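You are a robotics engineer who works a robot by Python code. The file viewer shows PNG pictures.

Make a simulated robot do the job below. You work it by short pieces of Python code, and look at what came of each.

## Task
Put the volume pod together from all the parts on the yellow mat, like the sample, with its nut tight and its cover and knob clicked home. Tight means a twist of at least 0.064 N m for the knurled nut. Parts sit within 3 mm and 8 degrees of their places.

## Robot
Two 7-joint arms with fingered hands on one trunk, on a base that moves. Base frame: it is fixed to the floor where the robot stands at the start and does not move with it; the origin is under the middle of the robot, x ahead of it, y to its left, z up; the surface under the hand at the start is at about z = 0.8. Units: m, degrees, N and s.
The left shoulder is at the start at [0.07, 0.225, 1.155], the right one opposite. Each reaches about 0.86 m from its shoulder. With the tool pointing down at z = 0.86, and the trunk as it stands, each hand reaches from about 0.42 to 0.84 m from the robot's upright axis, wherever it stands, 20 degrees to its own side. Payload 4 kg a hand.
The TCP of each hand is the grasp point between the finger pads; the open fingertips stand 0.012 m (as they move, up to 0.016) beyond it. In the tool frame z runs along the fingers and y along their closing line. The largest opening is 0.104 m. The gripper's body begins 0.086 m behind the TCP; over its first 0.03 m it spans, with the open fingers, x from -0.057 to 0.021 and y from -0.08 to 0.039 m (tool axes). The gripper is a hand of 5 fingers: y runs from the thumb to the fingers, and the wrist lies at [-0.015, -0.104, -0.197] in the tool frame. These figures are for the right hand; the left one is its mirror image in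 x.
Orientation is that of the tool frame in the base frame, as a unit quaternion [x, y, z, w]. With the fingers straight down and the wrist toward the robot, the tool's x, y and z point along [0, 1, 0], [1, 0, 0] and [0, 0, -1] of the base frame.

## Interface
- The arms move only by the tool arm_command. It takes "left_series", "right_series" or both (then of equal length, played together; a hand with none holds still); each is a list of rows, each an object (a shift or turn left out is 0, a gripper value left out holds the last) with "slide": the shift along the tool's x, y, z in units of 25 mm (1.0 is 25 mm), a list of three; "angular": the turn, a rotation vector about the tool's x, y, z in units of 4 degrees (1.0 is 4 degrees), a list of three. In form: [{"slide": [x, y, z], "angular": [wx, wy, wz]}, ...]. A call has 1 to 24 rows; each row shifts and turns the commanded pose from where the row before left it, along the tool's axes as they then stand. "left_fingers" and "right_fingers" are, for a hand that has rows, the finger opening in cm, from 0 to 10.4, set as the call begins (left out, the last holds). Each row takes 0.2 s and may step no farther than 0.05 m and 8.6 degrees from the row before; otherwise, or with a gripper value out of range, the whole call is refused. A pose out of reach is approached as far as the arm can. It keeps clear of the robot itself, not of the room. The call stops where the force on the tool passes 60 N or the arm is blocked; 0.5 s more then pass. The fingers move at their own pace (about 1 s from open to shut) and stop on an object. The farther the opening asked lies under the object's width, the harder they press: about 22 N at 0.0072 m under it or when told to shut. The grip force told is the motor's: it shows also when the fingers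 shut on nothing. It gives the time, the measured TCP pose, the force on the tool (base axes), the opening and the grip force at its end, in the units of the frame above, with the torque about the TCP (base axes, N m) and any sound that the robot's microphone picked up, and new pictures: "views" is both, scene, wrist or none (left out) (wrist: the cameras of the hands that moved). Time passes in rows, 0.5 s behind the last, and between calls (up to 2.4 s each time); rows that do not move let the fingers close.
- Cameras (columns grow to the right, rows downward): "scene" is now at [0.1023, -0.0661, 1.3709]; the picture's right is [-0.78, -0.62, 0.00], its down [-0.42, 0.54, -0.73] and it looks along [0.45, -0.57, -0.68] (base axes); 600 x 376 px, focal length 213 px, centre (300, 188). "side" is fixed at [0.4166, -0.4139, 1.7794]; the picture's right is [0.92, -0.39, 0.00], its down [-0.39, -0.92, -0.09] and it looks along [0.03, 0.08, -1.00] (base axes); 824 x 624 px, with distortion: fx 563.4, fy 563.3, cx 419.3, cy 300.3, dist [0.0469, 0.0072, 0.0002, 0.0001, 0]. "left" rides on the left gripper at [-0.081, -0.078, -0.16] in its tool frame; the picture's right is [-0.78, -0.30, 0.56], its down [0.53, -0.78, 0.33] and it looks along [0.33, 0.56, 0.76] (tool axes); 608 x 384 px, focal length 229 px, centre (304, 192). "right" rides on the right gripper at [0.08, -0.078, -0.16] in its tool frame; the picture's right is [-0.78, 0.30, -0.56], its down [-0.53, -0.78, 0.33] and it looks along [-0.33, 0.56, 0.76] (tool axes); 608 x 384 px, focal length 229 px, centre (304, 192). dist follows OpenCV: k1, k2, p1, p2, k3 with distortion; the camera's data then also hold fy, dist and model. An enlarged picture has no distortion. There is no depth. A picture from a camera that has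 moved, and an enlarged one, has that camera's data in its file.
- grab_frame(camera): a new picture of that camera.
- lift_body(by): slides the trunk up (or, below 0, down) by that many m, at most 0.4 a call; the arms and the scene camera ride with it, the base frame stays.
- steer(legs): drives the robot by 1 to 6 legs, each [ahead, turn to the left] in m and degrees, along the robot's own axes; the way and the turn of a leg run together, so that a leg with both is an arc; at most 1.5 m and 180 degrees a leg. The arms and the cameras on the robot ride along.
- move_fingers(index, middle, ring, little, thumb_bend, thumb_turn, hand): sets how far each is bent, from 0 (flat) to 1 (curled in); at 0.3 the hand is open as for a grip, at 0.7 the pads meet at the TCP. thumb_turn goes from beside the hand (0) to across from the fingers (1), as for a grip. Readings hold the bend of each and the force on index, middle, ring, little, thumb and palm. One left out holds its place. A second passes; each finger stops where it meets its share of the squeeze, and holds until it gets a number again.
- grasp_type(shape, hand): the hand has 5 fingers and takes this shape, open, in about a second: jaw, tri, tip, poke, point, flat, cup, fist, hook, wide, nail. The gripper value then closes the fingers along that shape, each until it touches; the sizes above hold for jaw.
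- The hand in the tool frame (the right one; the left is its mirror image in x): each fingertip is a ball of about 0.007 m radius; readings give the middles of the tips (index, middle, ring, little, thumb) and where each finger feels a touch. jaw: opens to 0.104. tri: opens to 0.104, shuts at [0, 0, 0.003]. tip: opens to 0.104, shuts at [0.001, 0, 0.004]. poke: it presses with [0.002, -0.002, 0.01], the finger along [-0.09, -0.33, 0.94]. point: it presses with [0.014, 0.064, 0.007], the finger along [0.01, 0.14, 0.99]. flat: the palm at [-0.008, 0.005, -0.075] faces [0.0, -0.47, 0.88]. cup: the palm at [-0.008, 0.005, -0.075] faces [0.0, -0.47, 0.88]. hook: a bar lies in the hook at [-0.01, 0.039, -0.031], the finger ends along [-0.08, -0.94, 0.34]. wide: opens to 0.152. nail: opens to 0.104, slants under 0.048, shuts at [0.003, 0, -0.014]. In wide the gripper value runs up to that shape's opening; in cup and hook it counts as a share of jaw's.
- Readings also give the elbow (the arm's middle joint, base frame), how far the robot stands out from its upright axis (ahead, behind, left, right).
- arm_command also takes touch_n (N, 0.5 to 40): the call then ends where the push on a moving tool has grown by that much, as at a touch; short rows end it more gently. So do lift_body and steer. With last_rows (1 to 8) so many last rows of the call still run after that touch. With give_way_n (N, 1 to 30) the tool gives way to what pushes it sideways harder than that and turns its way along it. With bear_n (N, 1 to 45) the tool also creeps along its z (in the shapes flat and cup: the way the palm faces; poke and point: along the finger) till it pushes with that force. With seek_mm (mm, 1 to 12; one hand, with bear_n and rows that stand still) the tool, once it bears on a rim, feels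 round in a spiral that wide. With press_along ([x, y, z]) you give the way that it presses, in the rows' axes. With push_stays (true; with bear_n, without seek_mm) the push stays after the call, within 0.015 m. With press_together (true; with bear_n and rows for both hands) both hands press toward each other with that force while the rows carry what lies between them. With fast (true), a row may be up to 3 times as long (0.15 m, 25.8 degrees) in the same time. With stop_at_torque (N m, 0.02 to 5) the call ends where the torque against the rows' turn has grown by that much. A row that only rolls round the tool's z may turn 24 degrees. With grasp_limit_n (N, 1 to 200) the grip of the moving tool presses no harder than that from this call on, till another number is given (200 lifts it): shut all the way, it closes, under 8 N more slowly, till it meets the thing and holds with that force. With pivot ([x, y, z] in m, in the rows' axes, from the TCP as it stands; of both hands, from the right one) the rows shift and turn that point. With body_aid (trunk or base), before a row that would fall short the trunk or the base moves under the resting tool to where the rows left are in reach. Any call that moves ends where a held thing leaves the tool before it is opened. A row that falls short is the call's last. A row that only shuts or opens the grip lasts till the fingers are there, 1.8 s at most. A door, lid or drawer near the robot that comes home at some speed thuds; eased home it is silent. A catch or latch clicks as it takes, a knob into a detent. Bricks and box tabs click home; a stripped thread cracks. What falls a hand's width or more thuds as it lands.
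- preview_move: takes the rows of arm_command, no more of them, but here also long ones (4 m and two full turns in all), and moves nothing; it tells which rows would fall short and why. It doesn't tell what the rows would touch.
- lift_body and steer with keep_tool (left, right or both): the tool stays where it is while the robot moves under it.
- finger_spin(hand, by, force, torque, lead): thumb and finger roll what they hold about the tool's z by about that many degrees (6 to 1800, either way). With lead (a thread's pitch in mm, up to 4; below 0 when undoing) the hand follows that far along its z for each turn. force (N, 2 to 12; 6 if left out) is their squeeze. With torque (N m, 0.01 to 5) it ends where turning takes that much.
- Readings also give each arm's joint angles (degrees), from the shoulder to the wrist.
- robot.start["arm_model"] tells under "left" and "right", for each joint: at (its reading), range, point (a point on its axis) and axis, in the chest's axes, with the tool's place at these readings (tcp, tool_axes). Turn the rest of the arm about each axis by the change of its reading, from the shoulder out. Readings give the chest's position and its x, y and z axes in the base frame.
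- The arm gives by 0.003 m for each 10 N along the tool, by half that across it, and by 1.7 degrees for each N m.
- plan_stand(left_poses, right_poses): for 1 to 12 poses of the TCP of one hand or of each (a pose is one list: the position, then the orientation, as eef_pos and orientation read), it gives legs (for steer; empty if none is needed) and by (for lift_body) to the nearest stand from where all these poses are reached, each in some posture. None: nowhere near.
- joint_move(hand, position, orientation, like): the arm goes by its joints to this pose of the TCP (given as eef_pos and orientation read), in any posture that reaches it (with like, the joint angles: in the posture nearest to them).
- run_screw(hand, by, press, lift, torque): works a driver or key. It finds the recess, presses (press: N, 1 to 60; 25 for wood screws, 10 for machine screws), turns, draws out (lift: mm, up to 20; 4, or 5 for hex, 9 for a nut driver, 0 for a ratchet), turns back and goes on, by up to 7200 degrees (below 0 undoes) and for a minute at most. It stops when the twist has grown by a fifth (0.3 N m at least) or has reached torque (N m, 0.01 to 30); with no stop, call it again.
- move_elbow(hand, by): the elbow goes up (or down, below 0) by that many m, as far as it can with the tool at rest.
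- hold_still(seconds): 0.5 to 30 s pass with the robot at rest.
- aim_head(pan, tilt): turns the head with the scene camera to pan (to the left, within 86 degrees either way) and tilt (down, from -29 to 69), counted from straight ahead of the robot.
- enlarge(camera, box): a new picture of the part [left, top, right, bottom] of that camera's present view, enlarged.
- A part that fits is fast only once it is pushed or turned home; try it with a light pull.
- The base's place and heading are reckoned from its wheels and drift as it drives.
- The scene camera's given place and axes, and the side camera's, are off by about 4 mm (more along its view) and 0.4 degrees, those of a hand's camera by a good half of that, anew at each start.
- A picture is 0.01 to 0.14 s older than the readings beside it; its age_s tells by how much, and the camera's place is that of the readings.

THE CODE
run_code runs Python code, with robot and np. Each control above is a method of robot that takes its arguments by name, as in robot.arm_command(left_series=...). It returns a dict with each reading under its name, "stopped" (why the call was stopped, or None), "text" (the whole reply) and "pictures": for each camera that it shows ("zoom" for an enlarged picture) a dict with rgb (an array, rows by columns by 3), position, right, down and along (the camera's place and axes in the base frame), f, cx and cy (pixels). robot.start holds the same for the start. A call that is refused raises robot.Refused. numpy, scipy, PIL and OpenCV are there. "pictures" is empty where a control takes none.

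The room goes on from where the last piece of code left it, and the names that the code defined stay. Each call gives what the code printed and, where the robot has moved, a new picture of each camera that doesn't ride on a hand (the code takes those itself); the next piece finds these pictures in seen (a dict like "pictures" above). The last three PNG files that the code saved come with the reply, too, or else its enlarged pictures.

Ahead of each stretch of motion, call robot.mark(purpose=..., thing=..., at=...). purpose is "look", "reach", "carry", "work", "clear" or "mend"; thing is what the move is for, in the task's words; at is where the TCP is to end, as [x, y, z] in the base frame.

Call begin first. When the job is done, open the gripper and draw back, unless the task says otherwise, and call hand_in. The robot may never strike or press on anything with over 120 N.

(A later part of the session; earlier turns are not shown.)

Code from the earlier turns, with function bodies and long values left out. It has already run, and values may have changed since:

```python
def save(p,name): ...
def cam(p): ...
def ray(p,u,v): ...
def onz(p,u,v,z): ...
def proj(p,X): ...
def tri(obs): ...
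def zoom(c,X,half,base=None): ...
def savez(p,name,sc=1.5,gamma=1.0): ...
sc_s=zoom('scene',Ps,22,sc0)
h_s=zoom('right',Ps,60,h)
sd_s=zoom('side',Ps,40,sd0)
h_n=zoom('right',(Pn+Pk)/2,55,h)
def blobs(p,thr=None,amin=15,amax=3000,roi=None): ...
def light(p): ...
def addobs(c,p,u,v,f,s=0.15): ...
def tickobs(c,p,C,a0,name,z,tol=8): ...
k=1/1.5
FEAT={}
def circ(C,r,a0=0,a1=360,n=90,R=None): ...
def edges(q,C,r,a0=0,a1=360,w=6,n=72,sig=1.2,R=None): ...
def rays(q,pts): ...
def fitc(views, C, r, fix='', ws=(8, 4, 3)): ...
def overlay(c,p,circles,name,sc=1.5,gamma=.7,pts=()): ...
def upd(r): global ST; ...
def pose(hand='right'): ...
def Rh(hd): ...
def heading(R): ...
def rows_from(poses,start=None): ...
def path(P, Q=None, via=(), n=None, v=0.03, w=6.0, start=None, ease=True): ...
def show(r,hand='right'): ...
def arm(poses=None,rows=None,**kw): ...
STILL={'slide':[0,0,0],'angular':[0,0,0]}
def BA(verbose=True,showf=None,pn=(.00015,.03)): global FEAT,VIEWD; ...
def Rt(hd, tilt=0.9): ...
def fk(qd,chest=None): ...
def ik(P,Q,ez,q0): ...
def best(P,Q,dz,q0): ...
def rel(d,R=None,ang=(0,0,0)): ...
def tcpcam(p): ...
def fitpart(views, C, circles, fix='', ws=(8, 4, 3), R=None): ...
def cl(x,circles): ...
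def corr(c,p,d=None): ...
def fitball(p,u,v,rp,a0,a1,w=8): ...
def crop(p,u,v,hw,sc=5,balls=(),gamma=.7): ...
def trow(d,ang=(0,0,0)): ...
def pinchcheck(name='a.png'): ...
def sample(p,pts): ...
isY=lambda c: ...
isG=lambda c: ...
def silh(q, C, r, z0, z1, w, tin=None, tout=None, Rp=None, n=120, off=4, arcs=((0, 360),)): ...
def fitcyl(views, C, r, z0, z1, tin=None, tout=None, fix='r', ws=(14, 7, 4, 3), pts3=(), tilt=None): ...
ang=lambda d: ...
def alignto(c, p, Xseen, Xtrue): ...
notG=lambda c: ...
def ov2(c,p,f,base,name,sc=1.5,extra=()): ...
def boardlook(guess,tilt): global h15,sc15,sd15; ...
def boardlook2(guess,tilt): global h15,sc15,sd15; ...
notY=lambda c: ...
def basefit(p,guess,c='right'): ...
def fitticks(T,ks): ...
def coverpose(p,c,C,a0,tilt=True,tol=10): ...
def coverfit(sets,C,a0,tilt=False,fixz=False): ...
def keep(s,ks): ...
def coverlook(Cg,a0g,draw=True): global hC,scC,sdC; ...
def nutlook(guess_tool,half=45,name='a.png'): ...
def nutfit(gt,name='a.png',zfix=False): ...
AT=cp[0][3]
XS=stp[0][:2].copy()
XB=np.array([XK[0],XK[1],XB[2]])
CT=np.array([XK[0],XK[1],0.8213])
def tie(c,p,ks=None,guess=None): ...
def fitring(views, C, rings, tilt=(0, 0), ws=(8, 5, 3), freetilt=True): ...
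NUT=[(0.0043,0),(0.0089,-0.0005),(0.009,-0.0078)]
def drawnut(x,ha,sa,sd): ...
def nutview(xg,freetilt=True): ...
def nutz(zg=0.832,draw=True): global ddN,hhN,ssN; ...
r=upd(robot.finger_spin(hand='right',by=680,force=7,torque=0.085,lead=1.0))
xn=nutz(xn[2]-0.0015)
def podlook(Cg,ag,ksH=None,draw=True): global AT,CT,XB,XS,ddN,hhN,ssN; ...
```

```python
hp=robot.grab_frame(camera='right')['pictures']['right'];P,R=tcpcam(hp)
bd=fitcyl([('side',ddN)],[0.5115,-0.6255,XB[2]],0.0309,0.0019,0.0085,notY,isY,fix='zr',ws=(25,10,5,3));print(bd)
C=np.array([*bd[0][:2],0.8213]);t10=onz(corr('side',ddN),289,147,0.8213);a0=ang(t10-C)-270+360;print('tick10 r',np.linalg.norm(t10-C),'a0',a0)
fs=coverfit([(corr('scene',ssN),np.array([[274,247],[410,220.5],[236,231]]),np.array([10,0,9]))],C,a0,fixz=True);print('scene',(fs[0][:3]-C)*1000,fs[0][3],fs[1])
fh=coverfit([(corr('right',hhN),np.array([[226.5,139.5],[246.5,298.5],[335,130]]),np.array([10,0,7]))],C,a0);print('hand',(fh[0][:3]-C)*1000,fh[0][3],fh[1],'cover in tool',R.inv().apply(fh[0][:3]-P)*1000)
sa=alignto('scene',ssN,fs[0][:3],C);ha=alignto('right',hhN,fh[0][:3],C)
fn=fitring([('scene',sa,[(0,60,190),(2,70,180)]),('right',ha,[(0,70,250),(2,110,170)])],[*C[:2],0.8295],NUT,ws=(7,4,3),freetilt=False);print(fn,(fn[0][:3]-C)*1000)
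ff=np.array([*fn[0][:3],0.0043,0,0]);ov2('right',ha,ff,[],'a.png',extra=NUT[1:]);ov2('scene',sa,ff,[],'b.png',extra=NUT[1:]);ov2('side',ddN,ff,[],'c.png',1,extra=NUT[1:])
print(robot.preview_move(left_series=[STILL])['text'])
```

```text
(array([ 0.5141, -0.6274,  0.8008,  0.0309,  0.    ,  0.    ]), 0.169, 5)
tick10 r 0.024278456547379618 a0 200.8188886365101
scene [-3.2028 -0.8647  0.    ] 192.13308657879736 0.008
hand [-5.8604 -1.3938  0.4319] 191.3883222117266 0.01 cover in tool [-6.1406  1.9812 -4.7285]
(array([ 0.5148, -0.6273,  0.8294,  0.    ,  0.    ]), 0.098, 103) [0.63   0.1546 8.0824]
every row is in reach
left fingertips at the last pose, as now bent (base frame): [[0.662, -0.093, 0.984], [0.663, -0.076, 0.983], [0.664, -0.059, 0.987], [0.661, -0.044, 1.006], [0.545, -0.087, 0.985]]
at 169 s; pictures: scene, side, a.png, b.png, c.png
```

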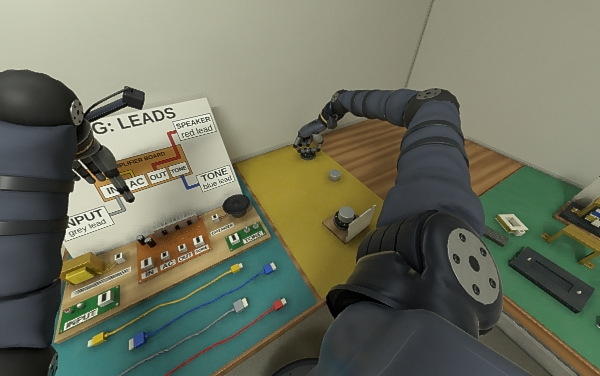

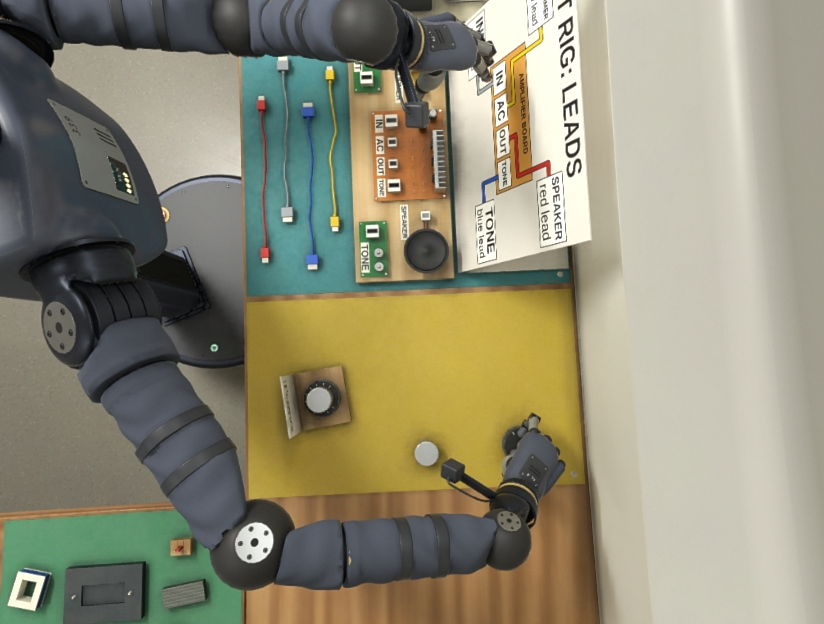

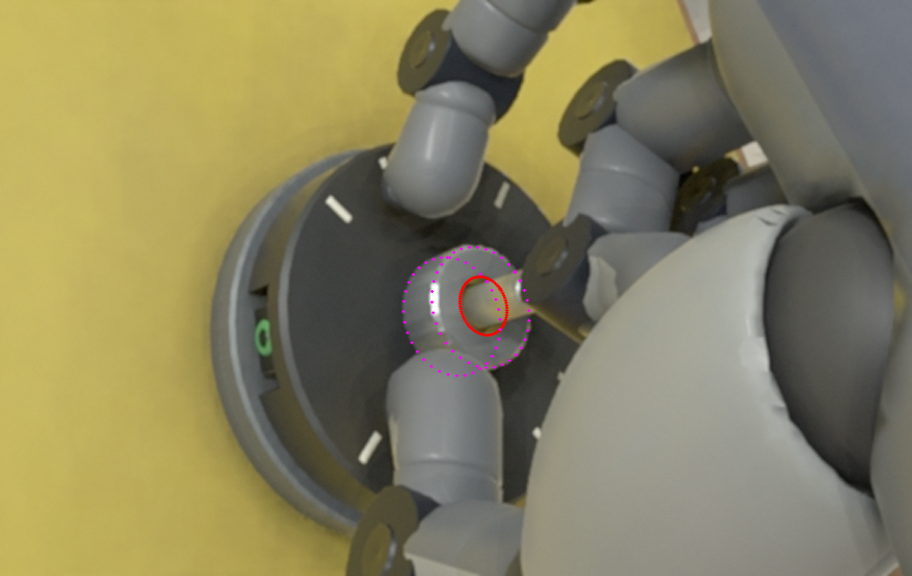

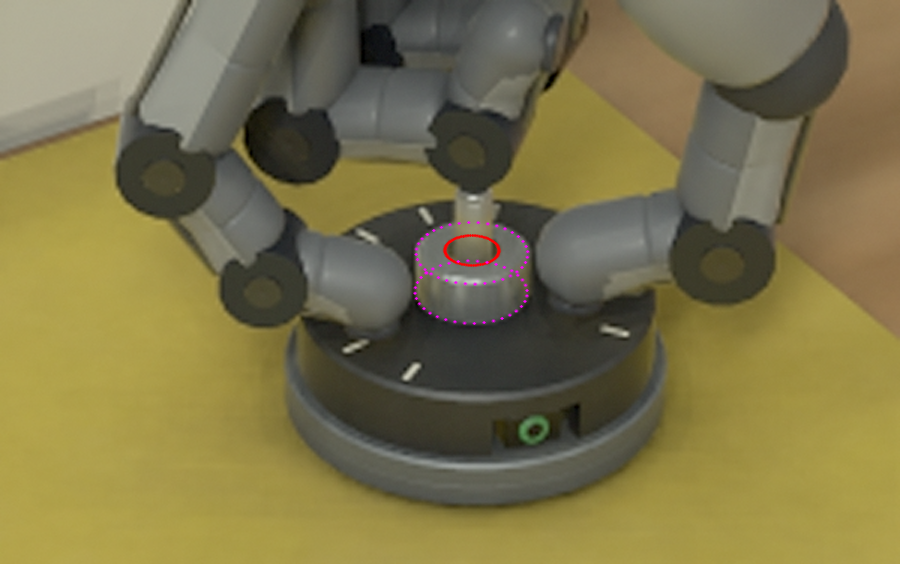

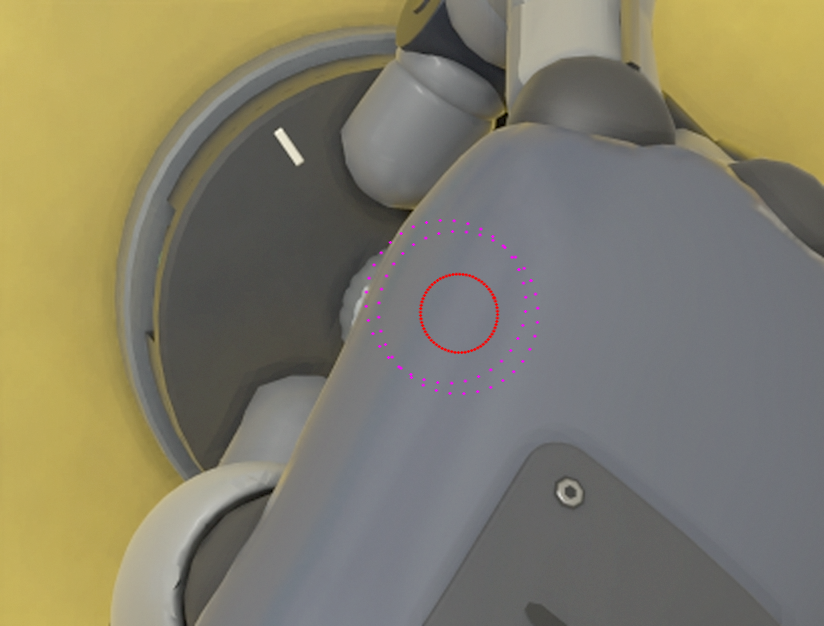

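```python
CT=np.array([*fs[0][:2],0.8213]);AT=fs[0][3]
nt=R.inv().apply(fh[0][:3]-P);d=nt-np.array([0.0023,-0.0005,-0.0055]);print(d*1000)
robot.mark(purpose="mend",thing="knurled nut",at=[float(v) for v in P+R.apply(d)])
r=arm(rows=[trow([d[0]*.35,d[1]*.35,0]),trow([d[0]*.4,d[1]*.4,0]),trow([d[0]*.25,d[1]*.25,d[2]])],right_fingers=2.4)
def podtool(ks=(0,9,10),name='a.png'):
    global hhN,ssN,ddN
    hp=robot.grab_frame(camera='right')['pictures']['right'];P,R=tcpcam(hp);g=P+R.apply([0.002,0,-0.005]);hhN=zoom('right',g,85,hp)
    s=coverpose(hhN,'right',g,AT,tol=12);print('ticks',s[2]);s=keep(s,ks)
    fh=coverfit([s],g,AT);nt=R.inv().apply(fh[0][:3]-P);print('cover in tool',nt*1000,'a0 %.2f'%fh[0][3],fh[1:])
    ssN=zoom('scene',[*CT[:2],0.825],14);ddN=zoom('side',[*CT[:2],0.82],28)
    savez(hhN,'a.png',1.5,.7);savez(ssN,'b.png',1.5,.7);savez(ddN,'c.png',1,.7)
    return nt,fh,P,R
nt,fh,P,R=podtool()
```

```text
[-8.4406  2.4812  0.7715]
t 170.4 stopped None | pos [ 0.5089 -0.631   0.8152] hd 25.32 z-axis [-0.0061  0.0015 -1.    ]
  F [-0.1, 0.5, 0.7] M [0.0, 0.03, 0.01] w 0.0233 grip 0.1 ff [0.1, 0.0, 0.0, 0.0, 0.1, 0.0]
  tips [[0.0024, 0.0192, -0.013], [-0.0091, -0.004, -0.0474], [-0.0242, -0.0073, -0.0555], [-0.036, -0.0079, -0.0616], [0.0027, -0.0192, -0.0154]]
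  right_shape: nail | right_bend: [0.71, 0.93, 0.95, 0.96, 0.5, 1.0] | right_joint angles: [-61.9, 105.0, 36.7, 55.3, 146.9, -54.3, -67.9] | right_elbow: [0.164, -0.5419, 1.0979] | right joints allow a turn about the tool's z of: [150.0, -10.0] | robot x, y, heading: [-0.0003, -0.0005, 0.1] | chest position: [0.0001, -0.0011, 1.0643]
ticks [ 8  9 10  3  0]
cover in tool [ 1.7367  1.1302 -6.8669] a0 191.56 (0.005, [[0, 9, 10]])
at 170 s; pictures: scene, side, a.png, b.png, c.png
```

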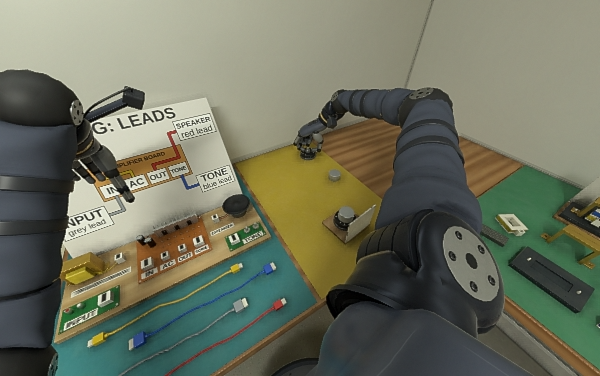

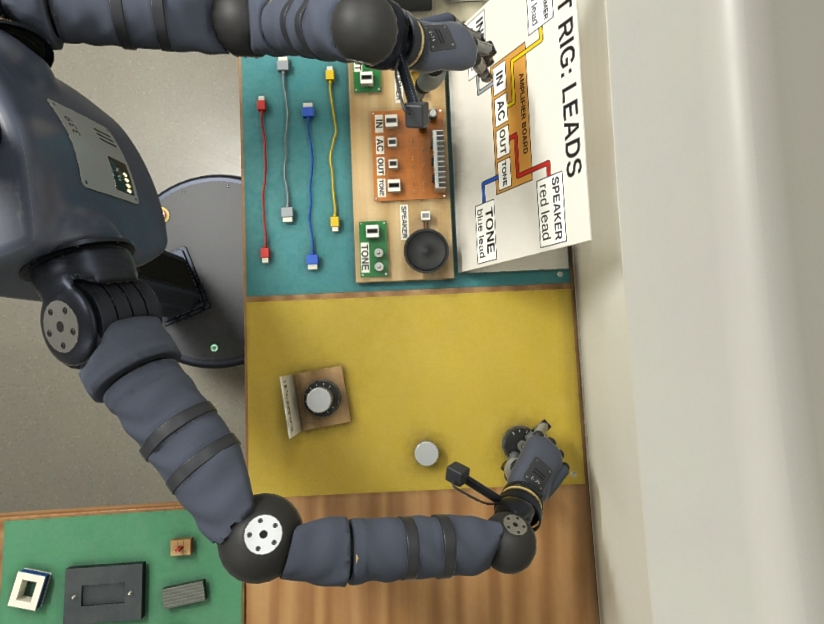

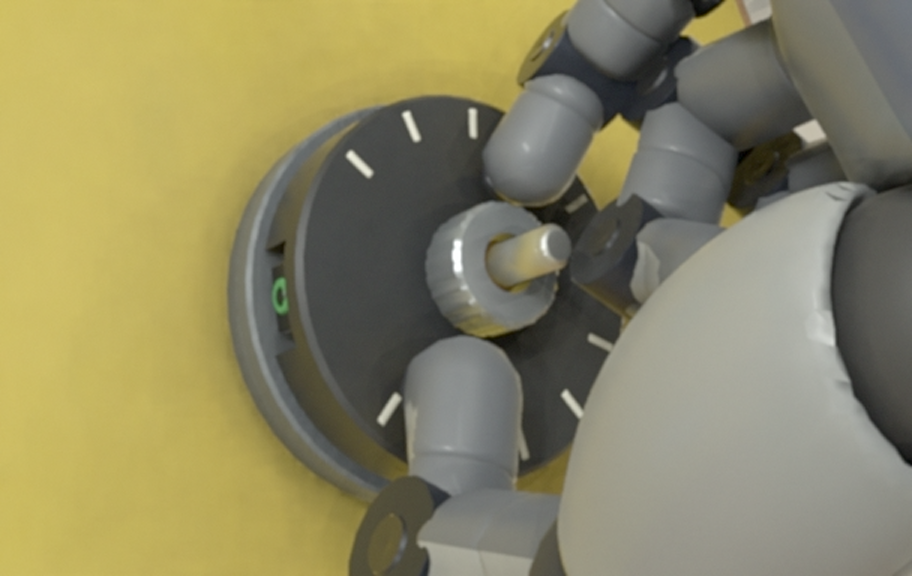

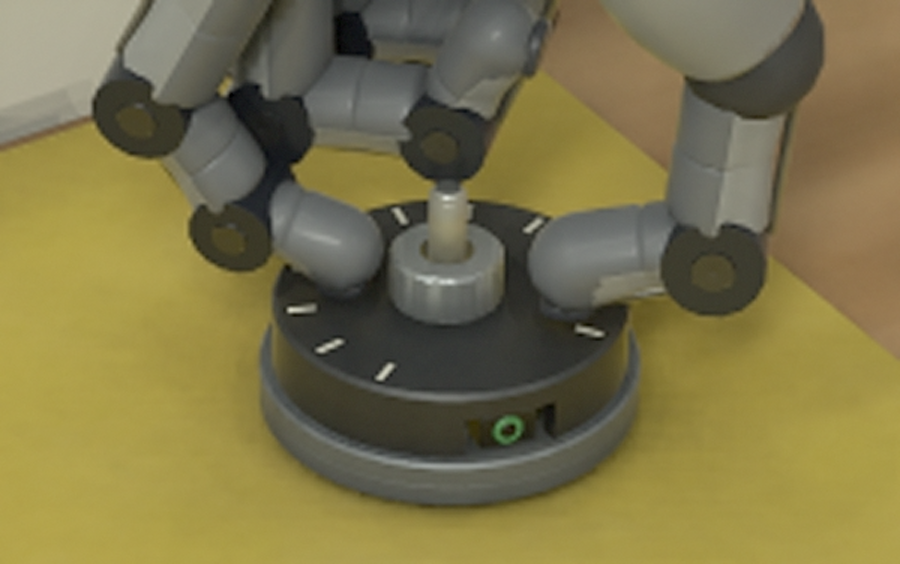

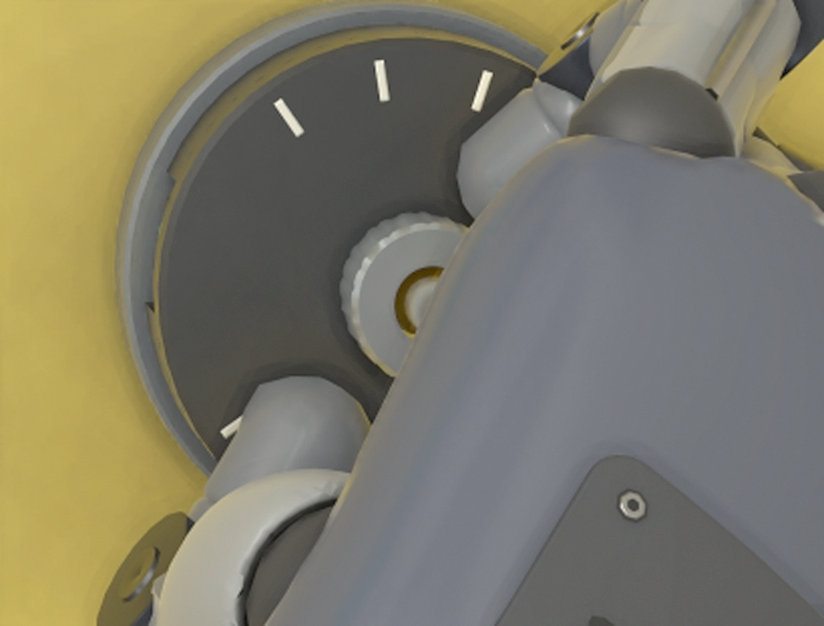

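```python
r=arm(rows=[trow([-0.0005,0.0009,-0.0007]),trow([-0.0005,0.0008,-0.0007])])
nt,fh,P,R=podtool(ks=(0,8,9,10))
r=arm(rows=[STILL]*2,right_fingers=0,grasp_limit_n=14)
nt,fh,P,R=podtool(ks=(0,8,9,10))
```

```text
t 171.0 stopped None | pos [ 0.5116 -0.6311  0.8173] hd 25.32 z-axis [-0.0034  0.0021 -1.    ]
  F [0.3, -1.2, 0.4] M [-0.02, -0.01, 0.0] w 0.0234 grip 0.1 ff [0.1, 0.1, 0.0, 0.0, 0.0, 0.1]
  tips [[0.0024, 0.0192, -0.013], [-0.0091, -0.004, -0.0474], [-0.0242, -0.0073, -0.0555], [-0.036, -0.0079, -0.0616], [0.0027, -0.0192, -0.0154]]
  right_shape: nail | right_bend: [0.71, 0.93, 0.95, 0.96, 0.5, 1.0] | right_joint angles: [-62.0, 105.4, 36.8, 54.8, 147.1, -54.5, -67.9] | right_elbow: [0.165, -0.5402, 1.095] | right joints allow a turn about the tool's z of: [150.0, -10.0] | robot x, y, heading: [-0.0003, -0.0005, 0.1] | chest position: [-0.0001, -0.0011, 1.0643]
ticks [ 8  9 10  5  4  3  0]
cover in tool [ 3.061  -1.2498 -4.6236] a0 191.56 (0.006, [[0, 8, 9, 10]])
t 172.5 stopped None | pos [ 0.5119 -0.6316  0.8186] hd 25.32 z-axis [-0.0034  0.0021 -1.    ]
  F [-1.0, 0.3, 3.9] M [-0.01, 0.01, 0.01] w 0.0113 grip 13.4 ff [12.9, 0.0, 0.1, 0.1, 13.6, 0.1]
  tips [[0.003, 0.0114, -0.0136], [-0.008, -0.0038, -0.054], [-0.0243, -0.0068, -0.0611], [-0.0362, -0.0084, -0.0669], [0.0027, -0.0152, -0.0146]]
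  right_mean force: [-0.4, -0.1, 0.8] | right_shape: nail | right_bend: [0.74, 0.97, 0.99, 1.0, 0.5, 1.0] | right_touch: [[0.0005, 0.007, -0.0088], -, -, -, [0.0014, -0.0097, -0.0079]] | right_joint angles: [-61.9, 105.4, 36.8, 54.8, 147.0, -54.5, -67.8] | right_elbow: [0.165, -0.5402, 1.095] | right joints allow a turn about the tool's z of: [150.0, -10.0] | robot x, y, heading: [-0.0003, -0.0005, 0.1] | chest position: [-0.0003, -0.0008, 1.0643]
ticks [ 8  9 10  5  4  0]
cover in tool [ 2.7684 -1.3569 -3.3363] a0 191.56 (0.011, [[0, 8, 9, 10]])
at 173 s; pictures: scene, side, a.png, b.png, c.png
```

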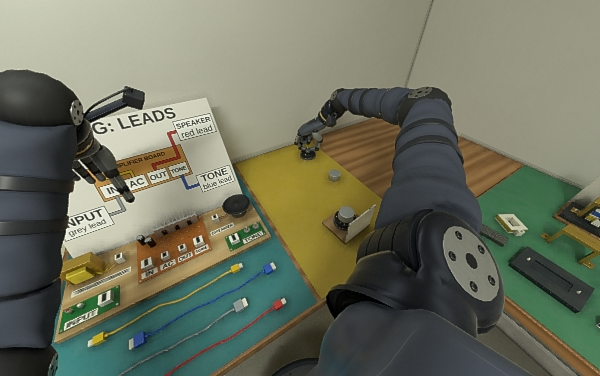

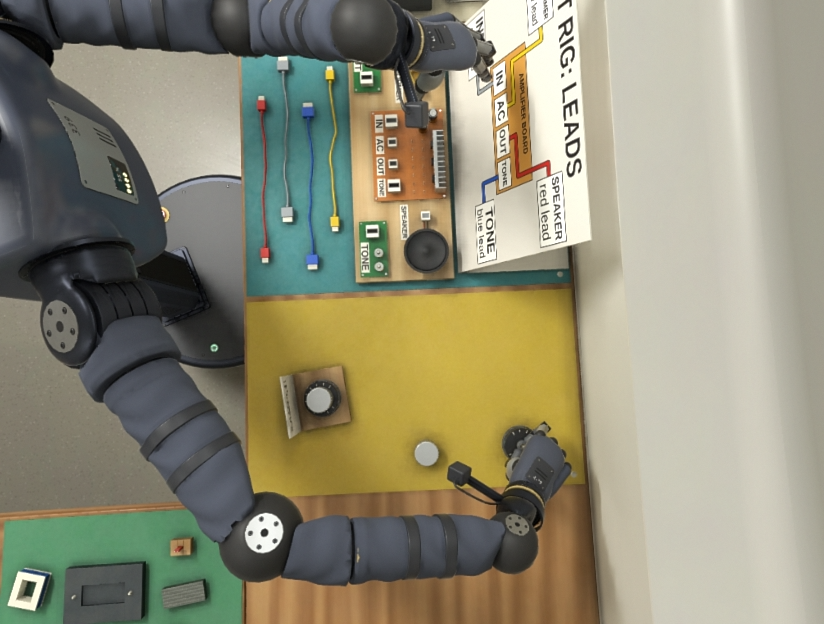

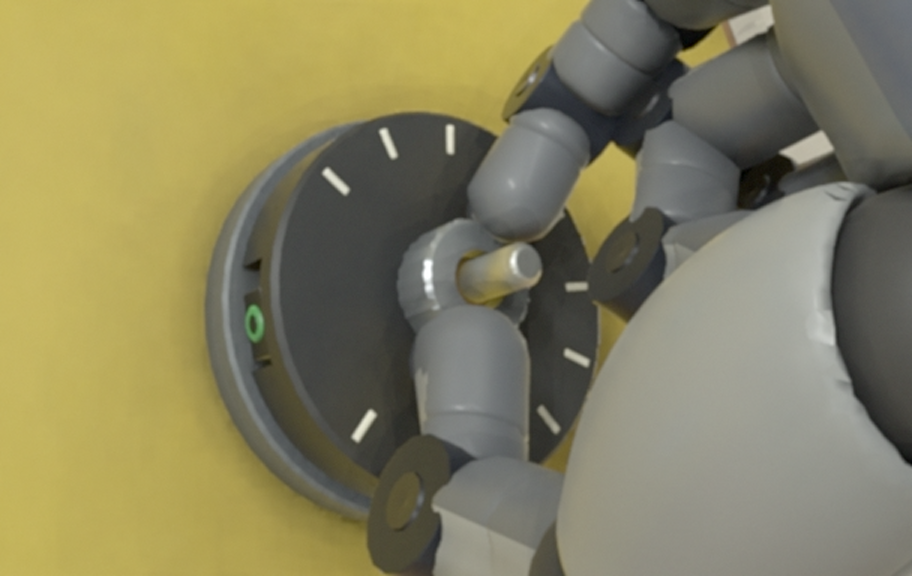

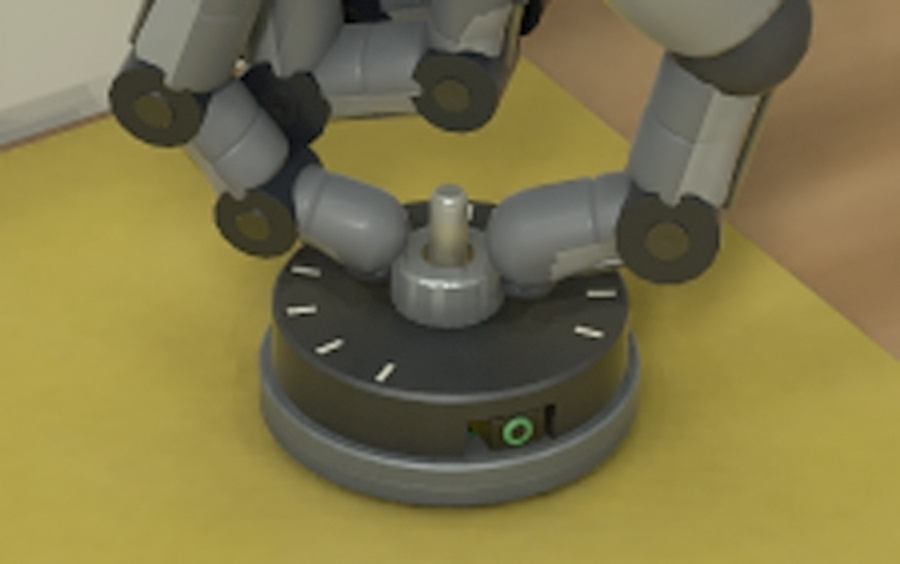

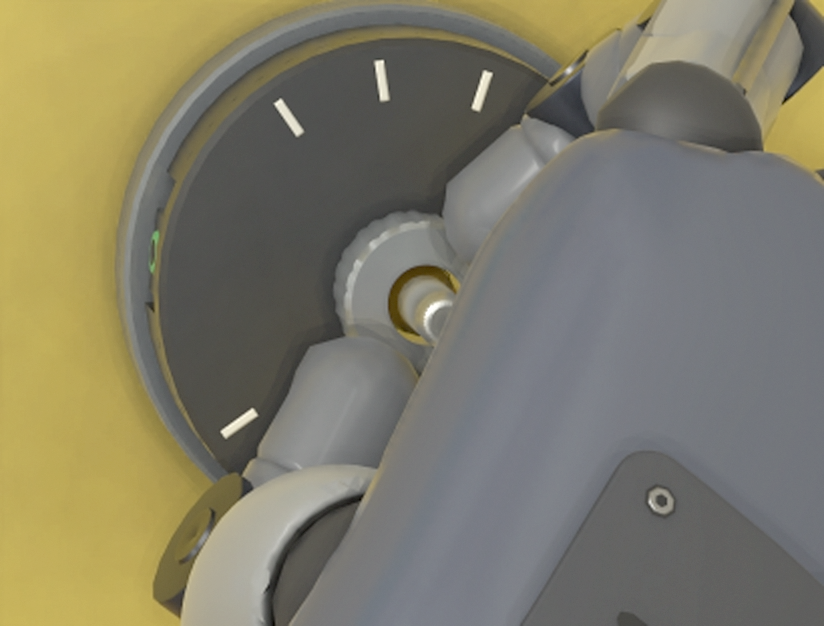

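```python
robot.mark(purpose="work",thing="knurled nut",at=[0.511,-0.631,0.817])
r=arm(rows=[STILL]*3+[trow([0,0,0],(0,0,2.0))]*20,bear_n=6,stop_at_torque=0.11,pivot=[0.0027,-0.0014,0])
nt,fh,P,R=podtool(ks=(0,8,9,10))
```

```text
t 178.2 stopped stopped in row 16 (right hand): the torque grew by the amount asked; the commanded pose is now the measured one | pos [ 0.5112 -0.6328  0.818 ] hd 2.11 z-axis [-0.0015  0.0042 -1.    ]
  F [-0.6, -1.4, 1.9] M [-0.03, -0.02, 0.13] w 0.011 grip 14.2 ff [12.4, 0.0, 0.1, 0.1, 13.5, 0.0]
  tips [[0.0029, 0.0122, -0.0125], [-0.0079, -0.0027, -0.0583], [-0.0256, -0.0054, -0.0652], [-0.0374, -0.005, -0.0697], [0.0024, -0.0151, -0.0144]]
  right_shape: nail | right_bend: [0.74, 1.0, 1.0, 1.0, 0.5, 1.0] | right_touch: [[0.001, 0.0077, -0.0081], -, -, -, [0.0008, -0.009, -0.0085]] | right_joint angles: [-43.4, 99.5, 24.1, 70.2, 121.2, -40.0, -28.4] | right_elbow: [0.1277, -0.5492, 1.096] | right joints allow a turn about the tool's z of: [130.0, -30.0] | robot x, y, heading: [-0.0003, -0.0005, 0.1] | chest position: [-0.0003, -0.0011, 1.0642] | stopped in row 16 (right hand): the torque grew by the amount asked; the commanded pose is now the measured one
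ticks [ 8  7  9 10  4  3]
cover in tool [ 4.2847 -1.1366 -3.2395] a0 188.82 (0.004, [[8, 9, 10]])
at 178 s; pictures: scene, side, a.png, b.png, c.png
```

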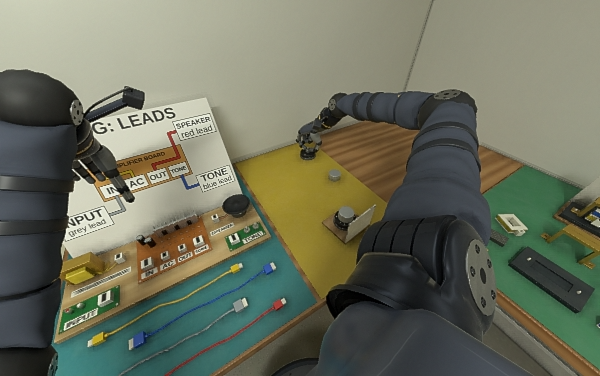

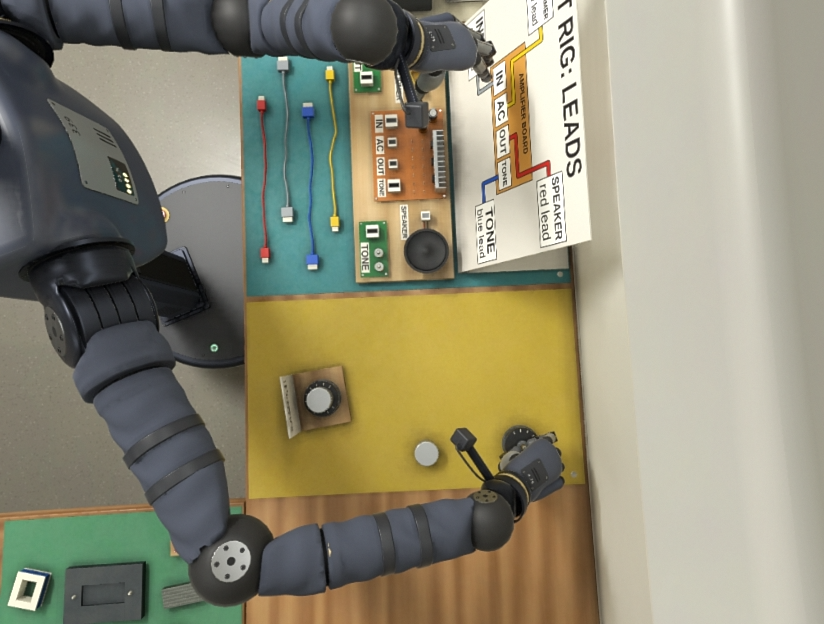

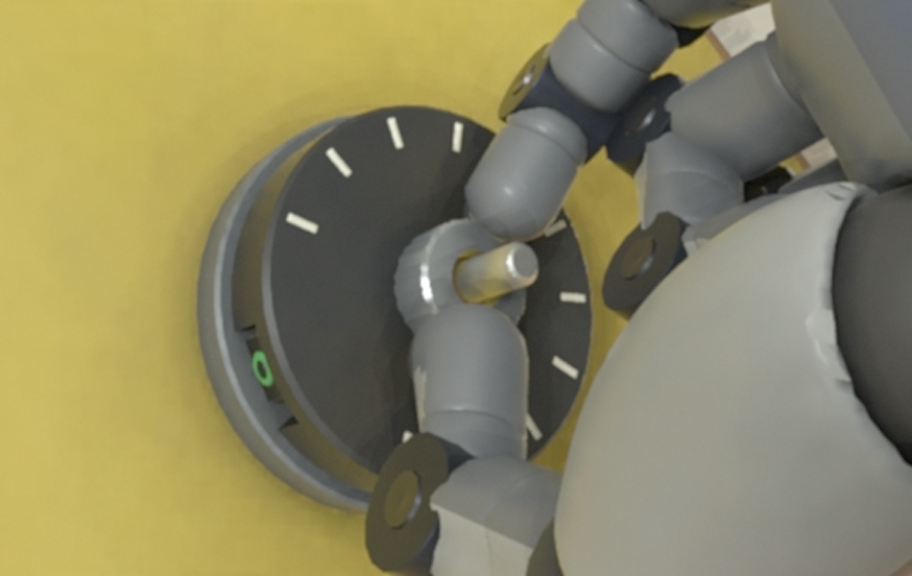

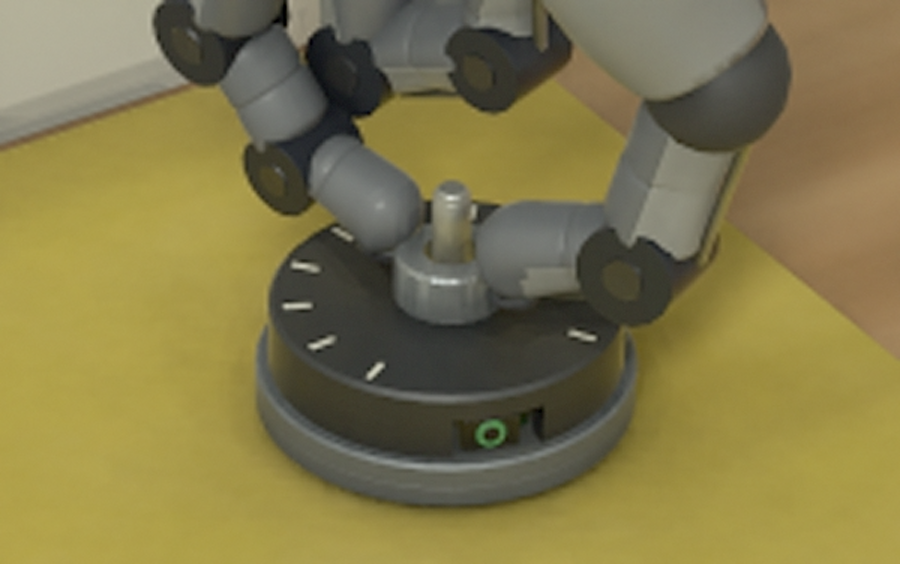

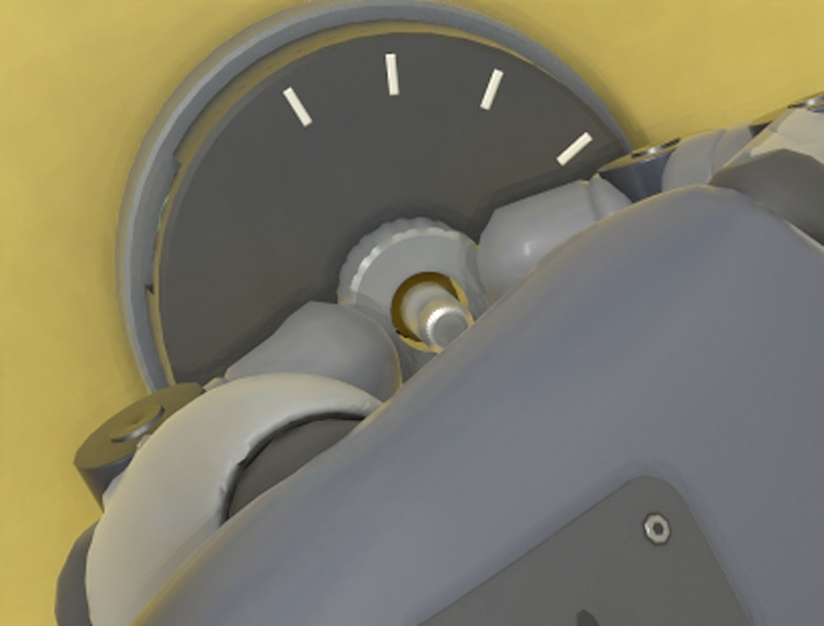

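```python
ms=[]
for i in range(6):
    r=upd(robot.hold_still(seconds=0.5));ms.append([*r['right_moment'],*r['right_force']])
ms=np.array(ms);print(ms[:,2],ms.mean(0));print([l for l in r['text'].split('\n') if 'heard' in l or 'mean' in l])
hp=robot.grab_frame(camera='right')['pictures']['right'];P,R=tcpcam(hp)
C=P+R.apply(nt);J=C+0.028*np.array([np.cos(np.radians(142)),np.sin(np.radians(142)),0])+[0,0,-0.008]
hj=zoom('right',J,35,hp);savez(hj,'a.png',1.5,.55)
sj=zoom('scene',J,8);savez(sj,'b.png',1.5,.55)
```

```text
[0.09 0.04 0.09 0.09 0.07 0.06] [ 0.0133 -0.015   0.0733 -0.8    -0.8833  1.6333]
['left_mean force: [-0.24, 0.62, 0.29]', 'right_mean force: [-0.78, -0.65, 1.49]']
at 181 s; pictures: scene, side, a.png, b.png
```

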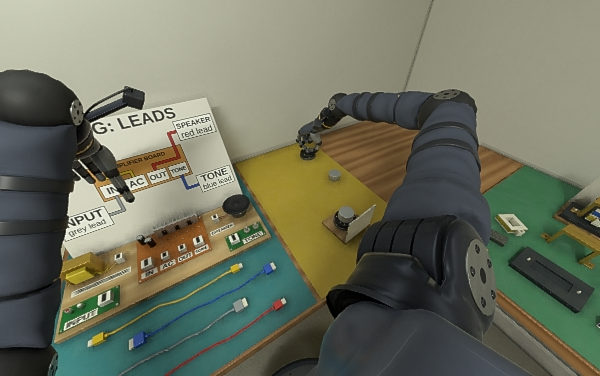

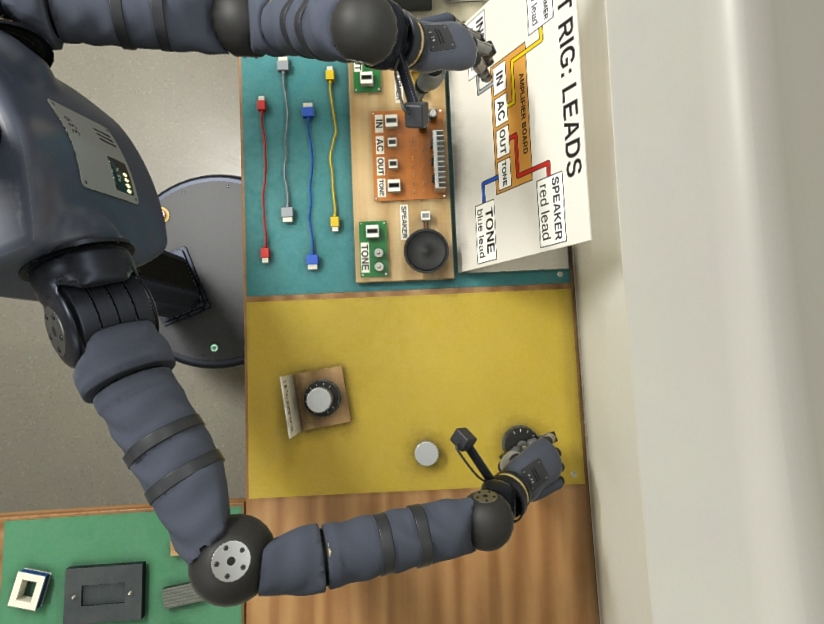

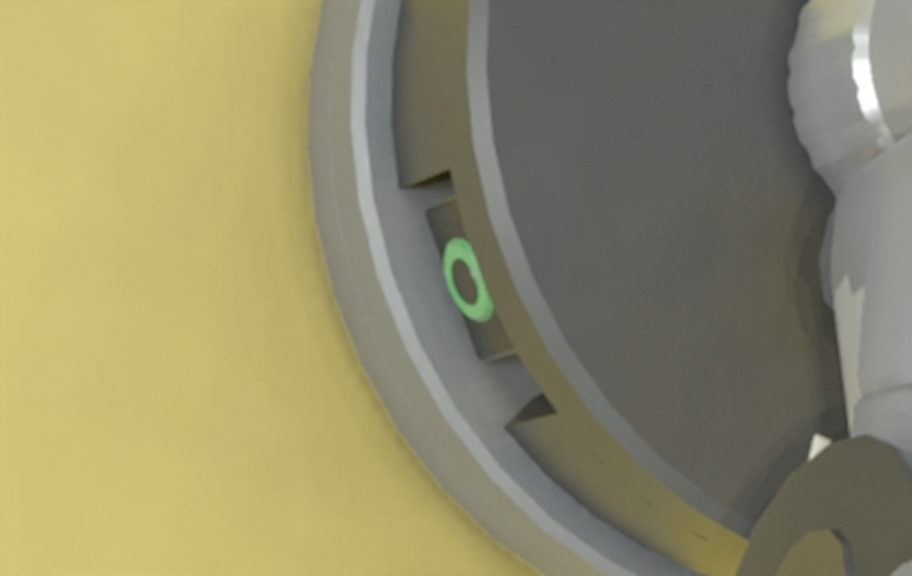

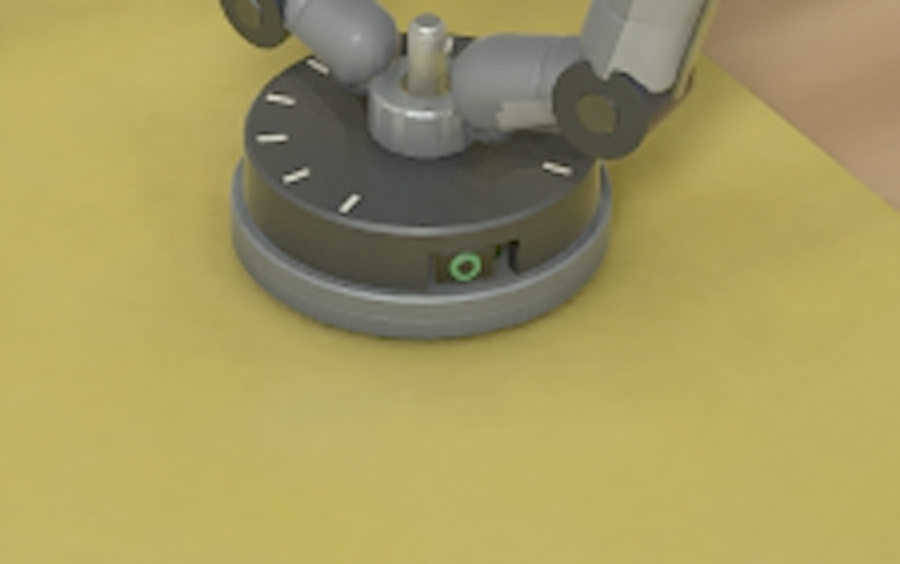

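```python
def jackangle(hj,C,a0,pts):
    q=corr('right',hj);zf=C[2]-0.012
    j1,j2=[onz(q,u*k,v*k,zf+0.0008) for u,v in pts[:2]];n1,n2=[onz(q,u*k,v*k,zf) for u,v in pts[2:]]
    print('jack face normal %.1f'%(ang(j2-j1)-90),'jack mid bearing %.1f'%ang((j1+j2)/2-C),'notch bearing %.1f'%ang((n1+n2)/2-C),'notch normal %.1f'%(ang(n2-n1)-90),'ticks %.1f'%(a0-45),'widths',np.linalg.norm(j1-j2),np.linalg.norm(n1-n2))
jackangle(hj,C,fh[0][3],[(425,208),(480,358),(399,187),(506,428)])
r=arm(rows=[STILL]*4+[trow([0,0,0],(0,0,1.0))]*3+[STILL]*2,bear_n=6,push_stays=True,stop_at_torque=0.07,pivot=[0.0036,-0.0012,0])
ms=[[*r['right_moment'],*r['right_force']]]
for i in range(7):
    r=upd(robot.hold_still(seconds=0.5));ms.append([*r['right_moment'],*r['right_force']])
ms=np.array(ms);print(ms[:,2],ms.mean(0));print([l for l in r['text'].split('\n') if 'heard' in l or 'mean' in l or 'push' in l])
nt,fh,P,R=podtool(ks=(7,8,9,10))
```

```text
jack face normal 139.7 jack mid bearing 140.9 notch bearing 143.6 notch normal 143.9 ticks 143.8 widths 0.009130164971101085 0.015149420813665632
t 183.7 stopped None | pos [ 0.5113 -0.6326  0.8178] hd -0.49 z-axis [ 0.      0.0057 -1.    ]
  F [-4.0, -2.1, 5.0] M [0.0, -0.01, 0.12] w 0.0108 grip 14.0 ff [12.5, 0.1, 0.0, 0.1, 17.2, 0.0]
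  tips [[0.0029, 0.0122, -0.0125], [-0.0079, -0.0027, -0.0583], [-0.0256, -0.0054, -0.0652], [-0.0374, -0.005, -0.0697], [0.0024, -0.0145, -0.0155]]
  right_mean force: [-3.92, -2.07, 6.21] | right_still pressing with: 6 | right_shape: nail | right_bend: [0.74, 1.0, 1.0, 1.0, 0.5, 1.0] | right_touch: [[0.0002, 0.0074, -0.0083], -, -, -, [-0.0007, -0.009, -0.0083]] | right_joint angles: [-42.0, 99.4, 22.6, 71.3, 118.4, -38.8, -23.6] | right_elbow: [0.1248, -0.5508, 1.0993] | right joints allow a turn about the tool's z of: [130.0, -30.0] | robot x, y, heading: [-0.0003, -0.0005, 0.1] | chest position: [0.0002, 0.0003, 1.0631]
[0.12 0.11 0.14 0.08 0.1  0.09 0.1  0.06] [ 0.0275 -0.0338  0.1    -3.7625 -2.0375  5.525 ]
['left_mean force: [-0.01, -0.11, -0.1]', 'right_mean force: [-3.12, -1.67, 5.64]']
ticks [ 8  7  9 10  4  3]
cover in tool [ 4.0688 -1.1095 -3.1071] a0 187.72 (0.005, [[7, 8, 9, 10]])
at 187 s; pictures: scene, side, a.png, b.png, c.png
```

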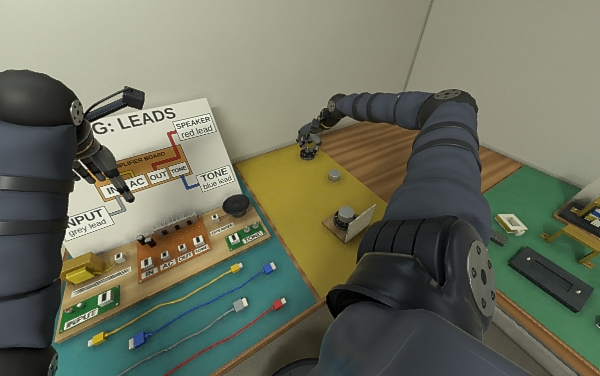

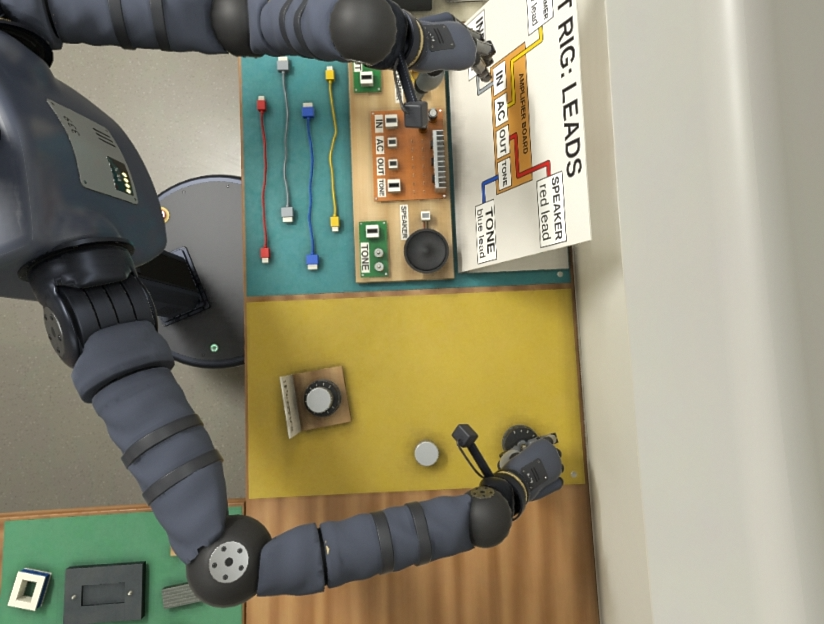

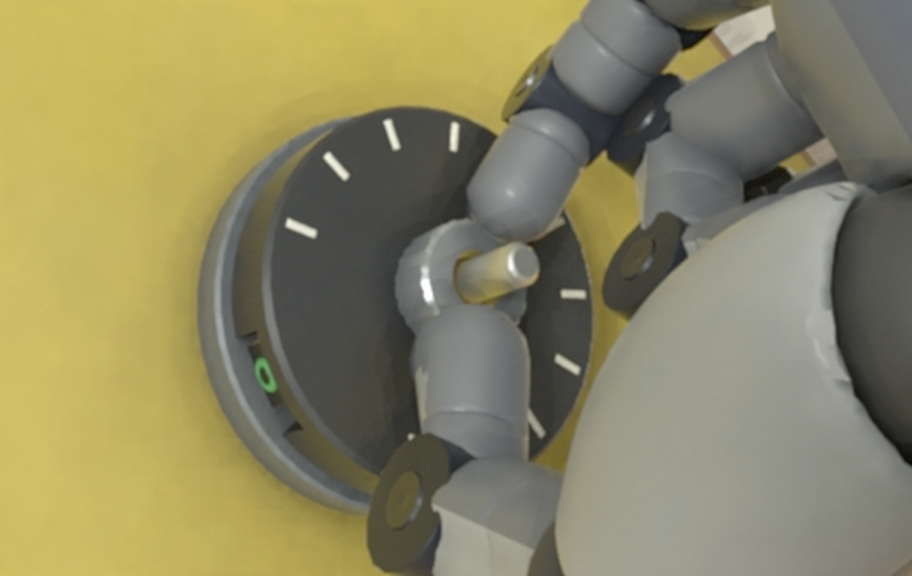

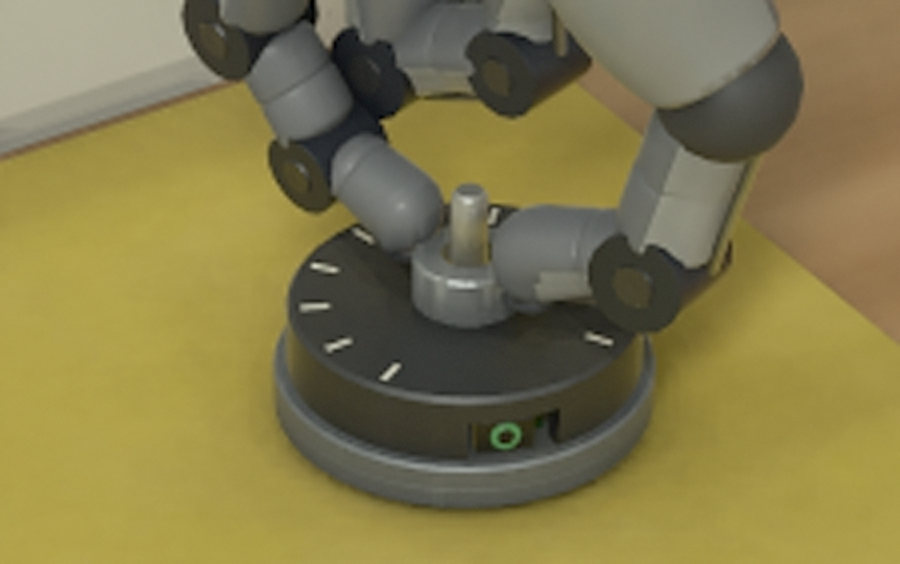

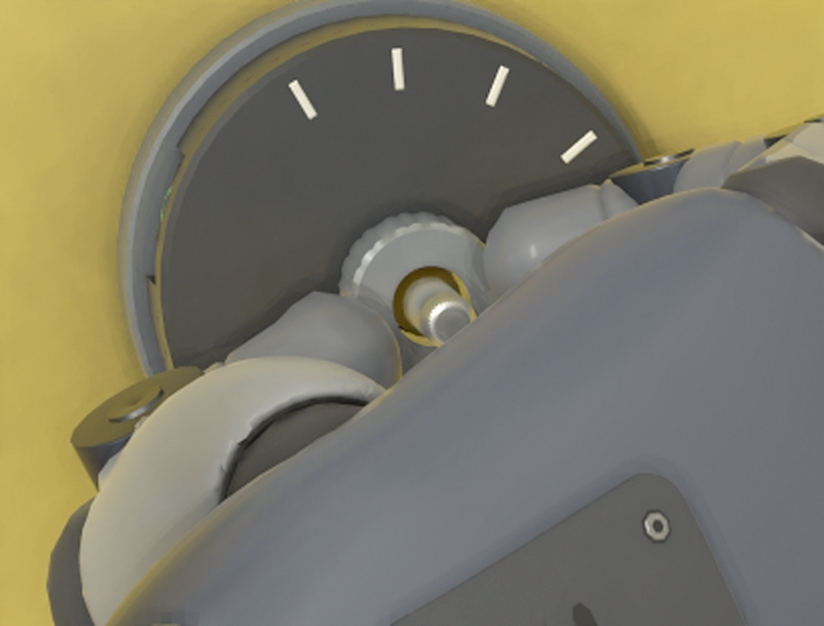

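```python
kd=zoom('side',FEAT['knob'],22);ks_=zoom('scene',FEAT['knob'],12)
kf=fitcyl([('side',kd),('scene',ks_),('right',h_n)],FEAT['knob'],0.0198,-0.0205,-0.0008,notY,isY,fix='',ws=(12,6,3));print('knob',kf)
kt=fitc([('side',kd,0,360),('scene',ks_,0,360)],kf[0][:3],0.0188,ws=(5,3,3));print('knob top',kt)
overlay('side',kd,[kt[0],[*kf[0][:2],kf[0][2]-0.0205,kf[0][3]]],'a.png',1);overlay('scene',ks_,[kt[0],[*kf[0][:2],kf[0][2]-0.0205,kf[0][3]]],'b.png')
sk=fitc([('side',sd_s,0,360),('scene',sc_s,0,360),('right',h_s,0,360)],[0.2352,-0.4262,0.854],kt[0][3],fix='r',ws=(14,6,3));print('sample knob top',sk,'above ticks',sk[0][2]-FEAT['sA'][2])
overlay('scene',sc_s,[sk[0]],'c.png')
```

```text
knob (array([ 0.3599, -0.578 ,  0.8224,  0.02  ,  0.    ,  0.    ]), 0.103, 280)
knob top (array([ 0.3598, -0.5779,  0.8228,  0.019 ]), 0.047, 130)
sample knob top (array([ 0.2342, -0.4257,  0.8528,  0.019 ]), 0.154, 148) above ticks 0.024114019320774505
at 187 s; pictures: a.png, b.png, c.png
```

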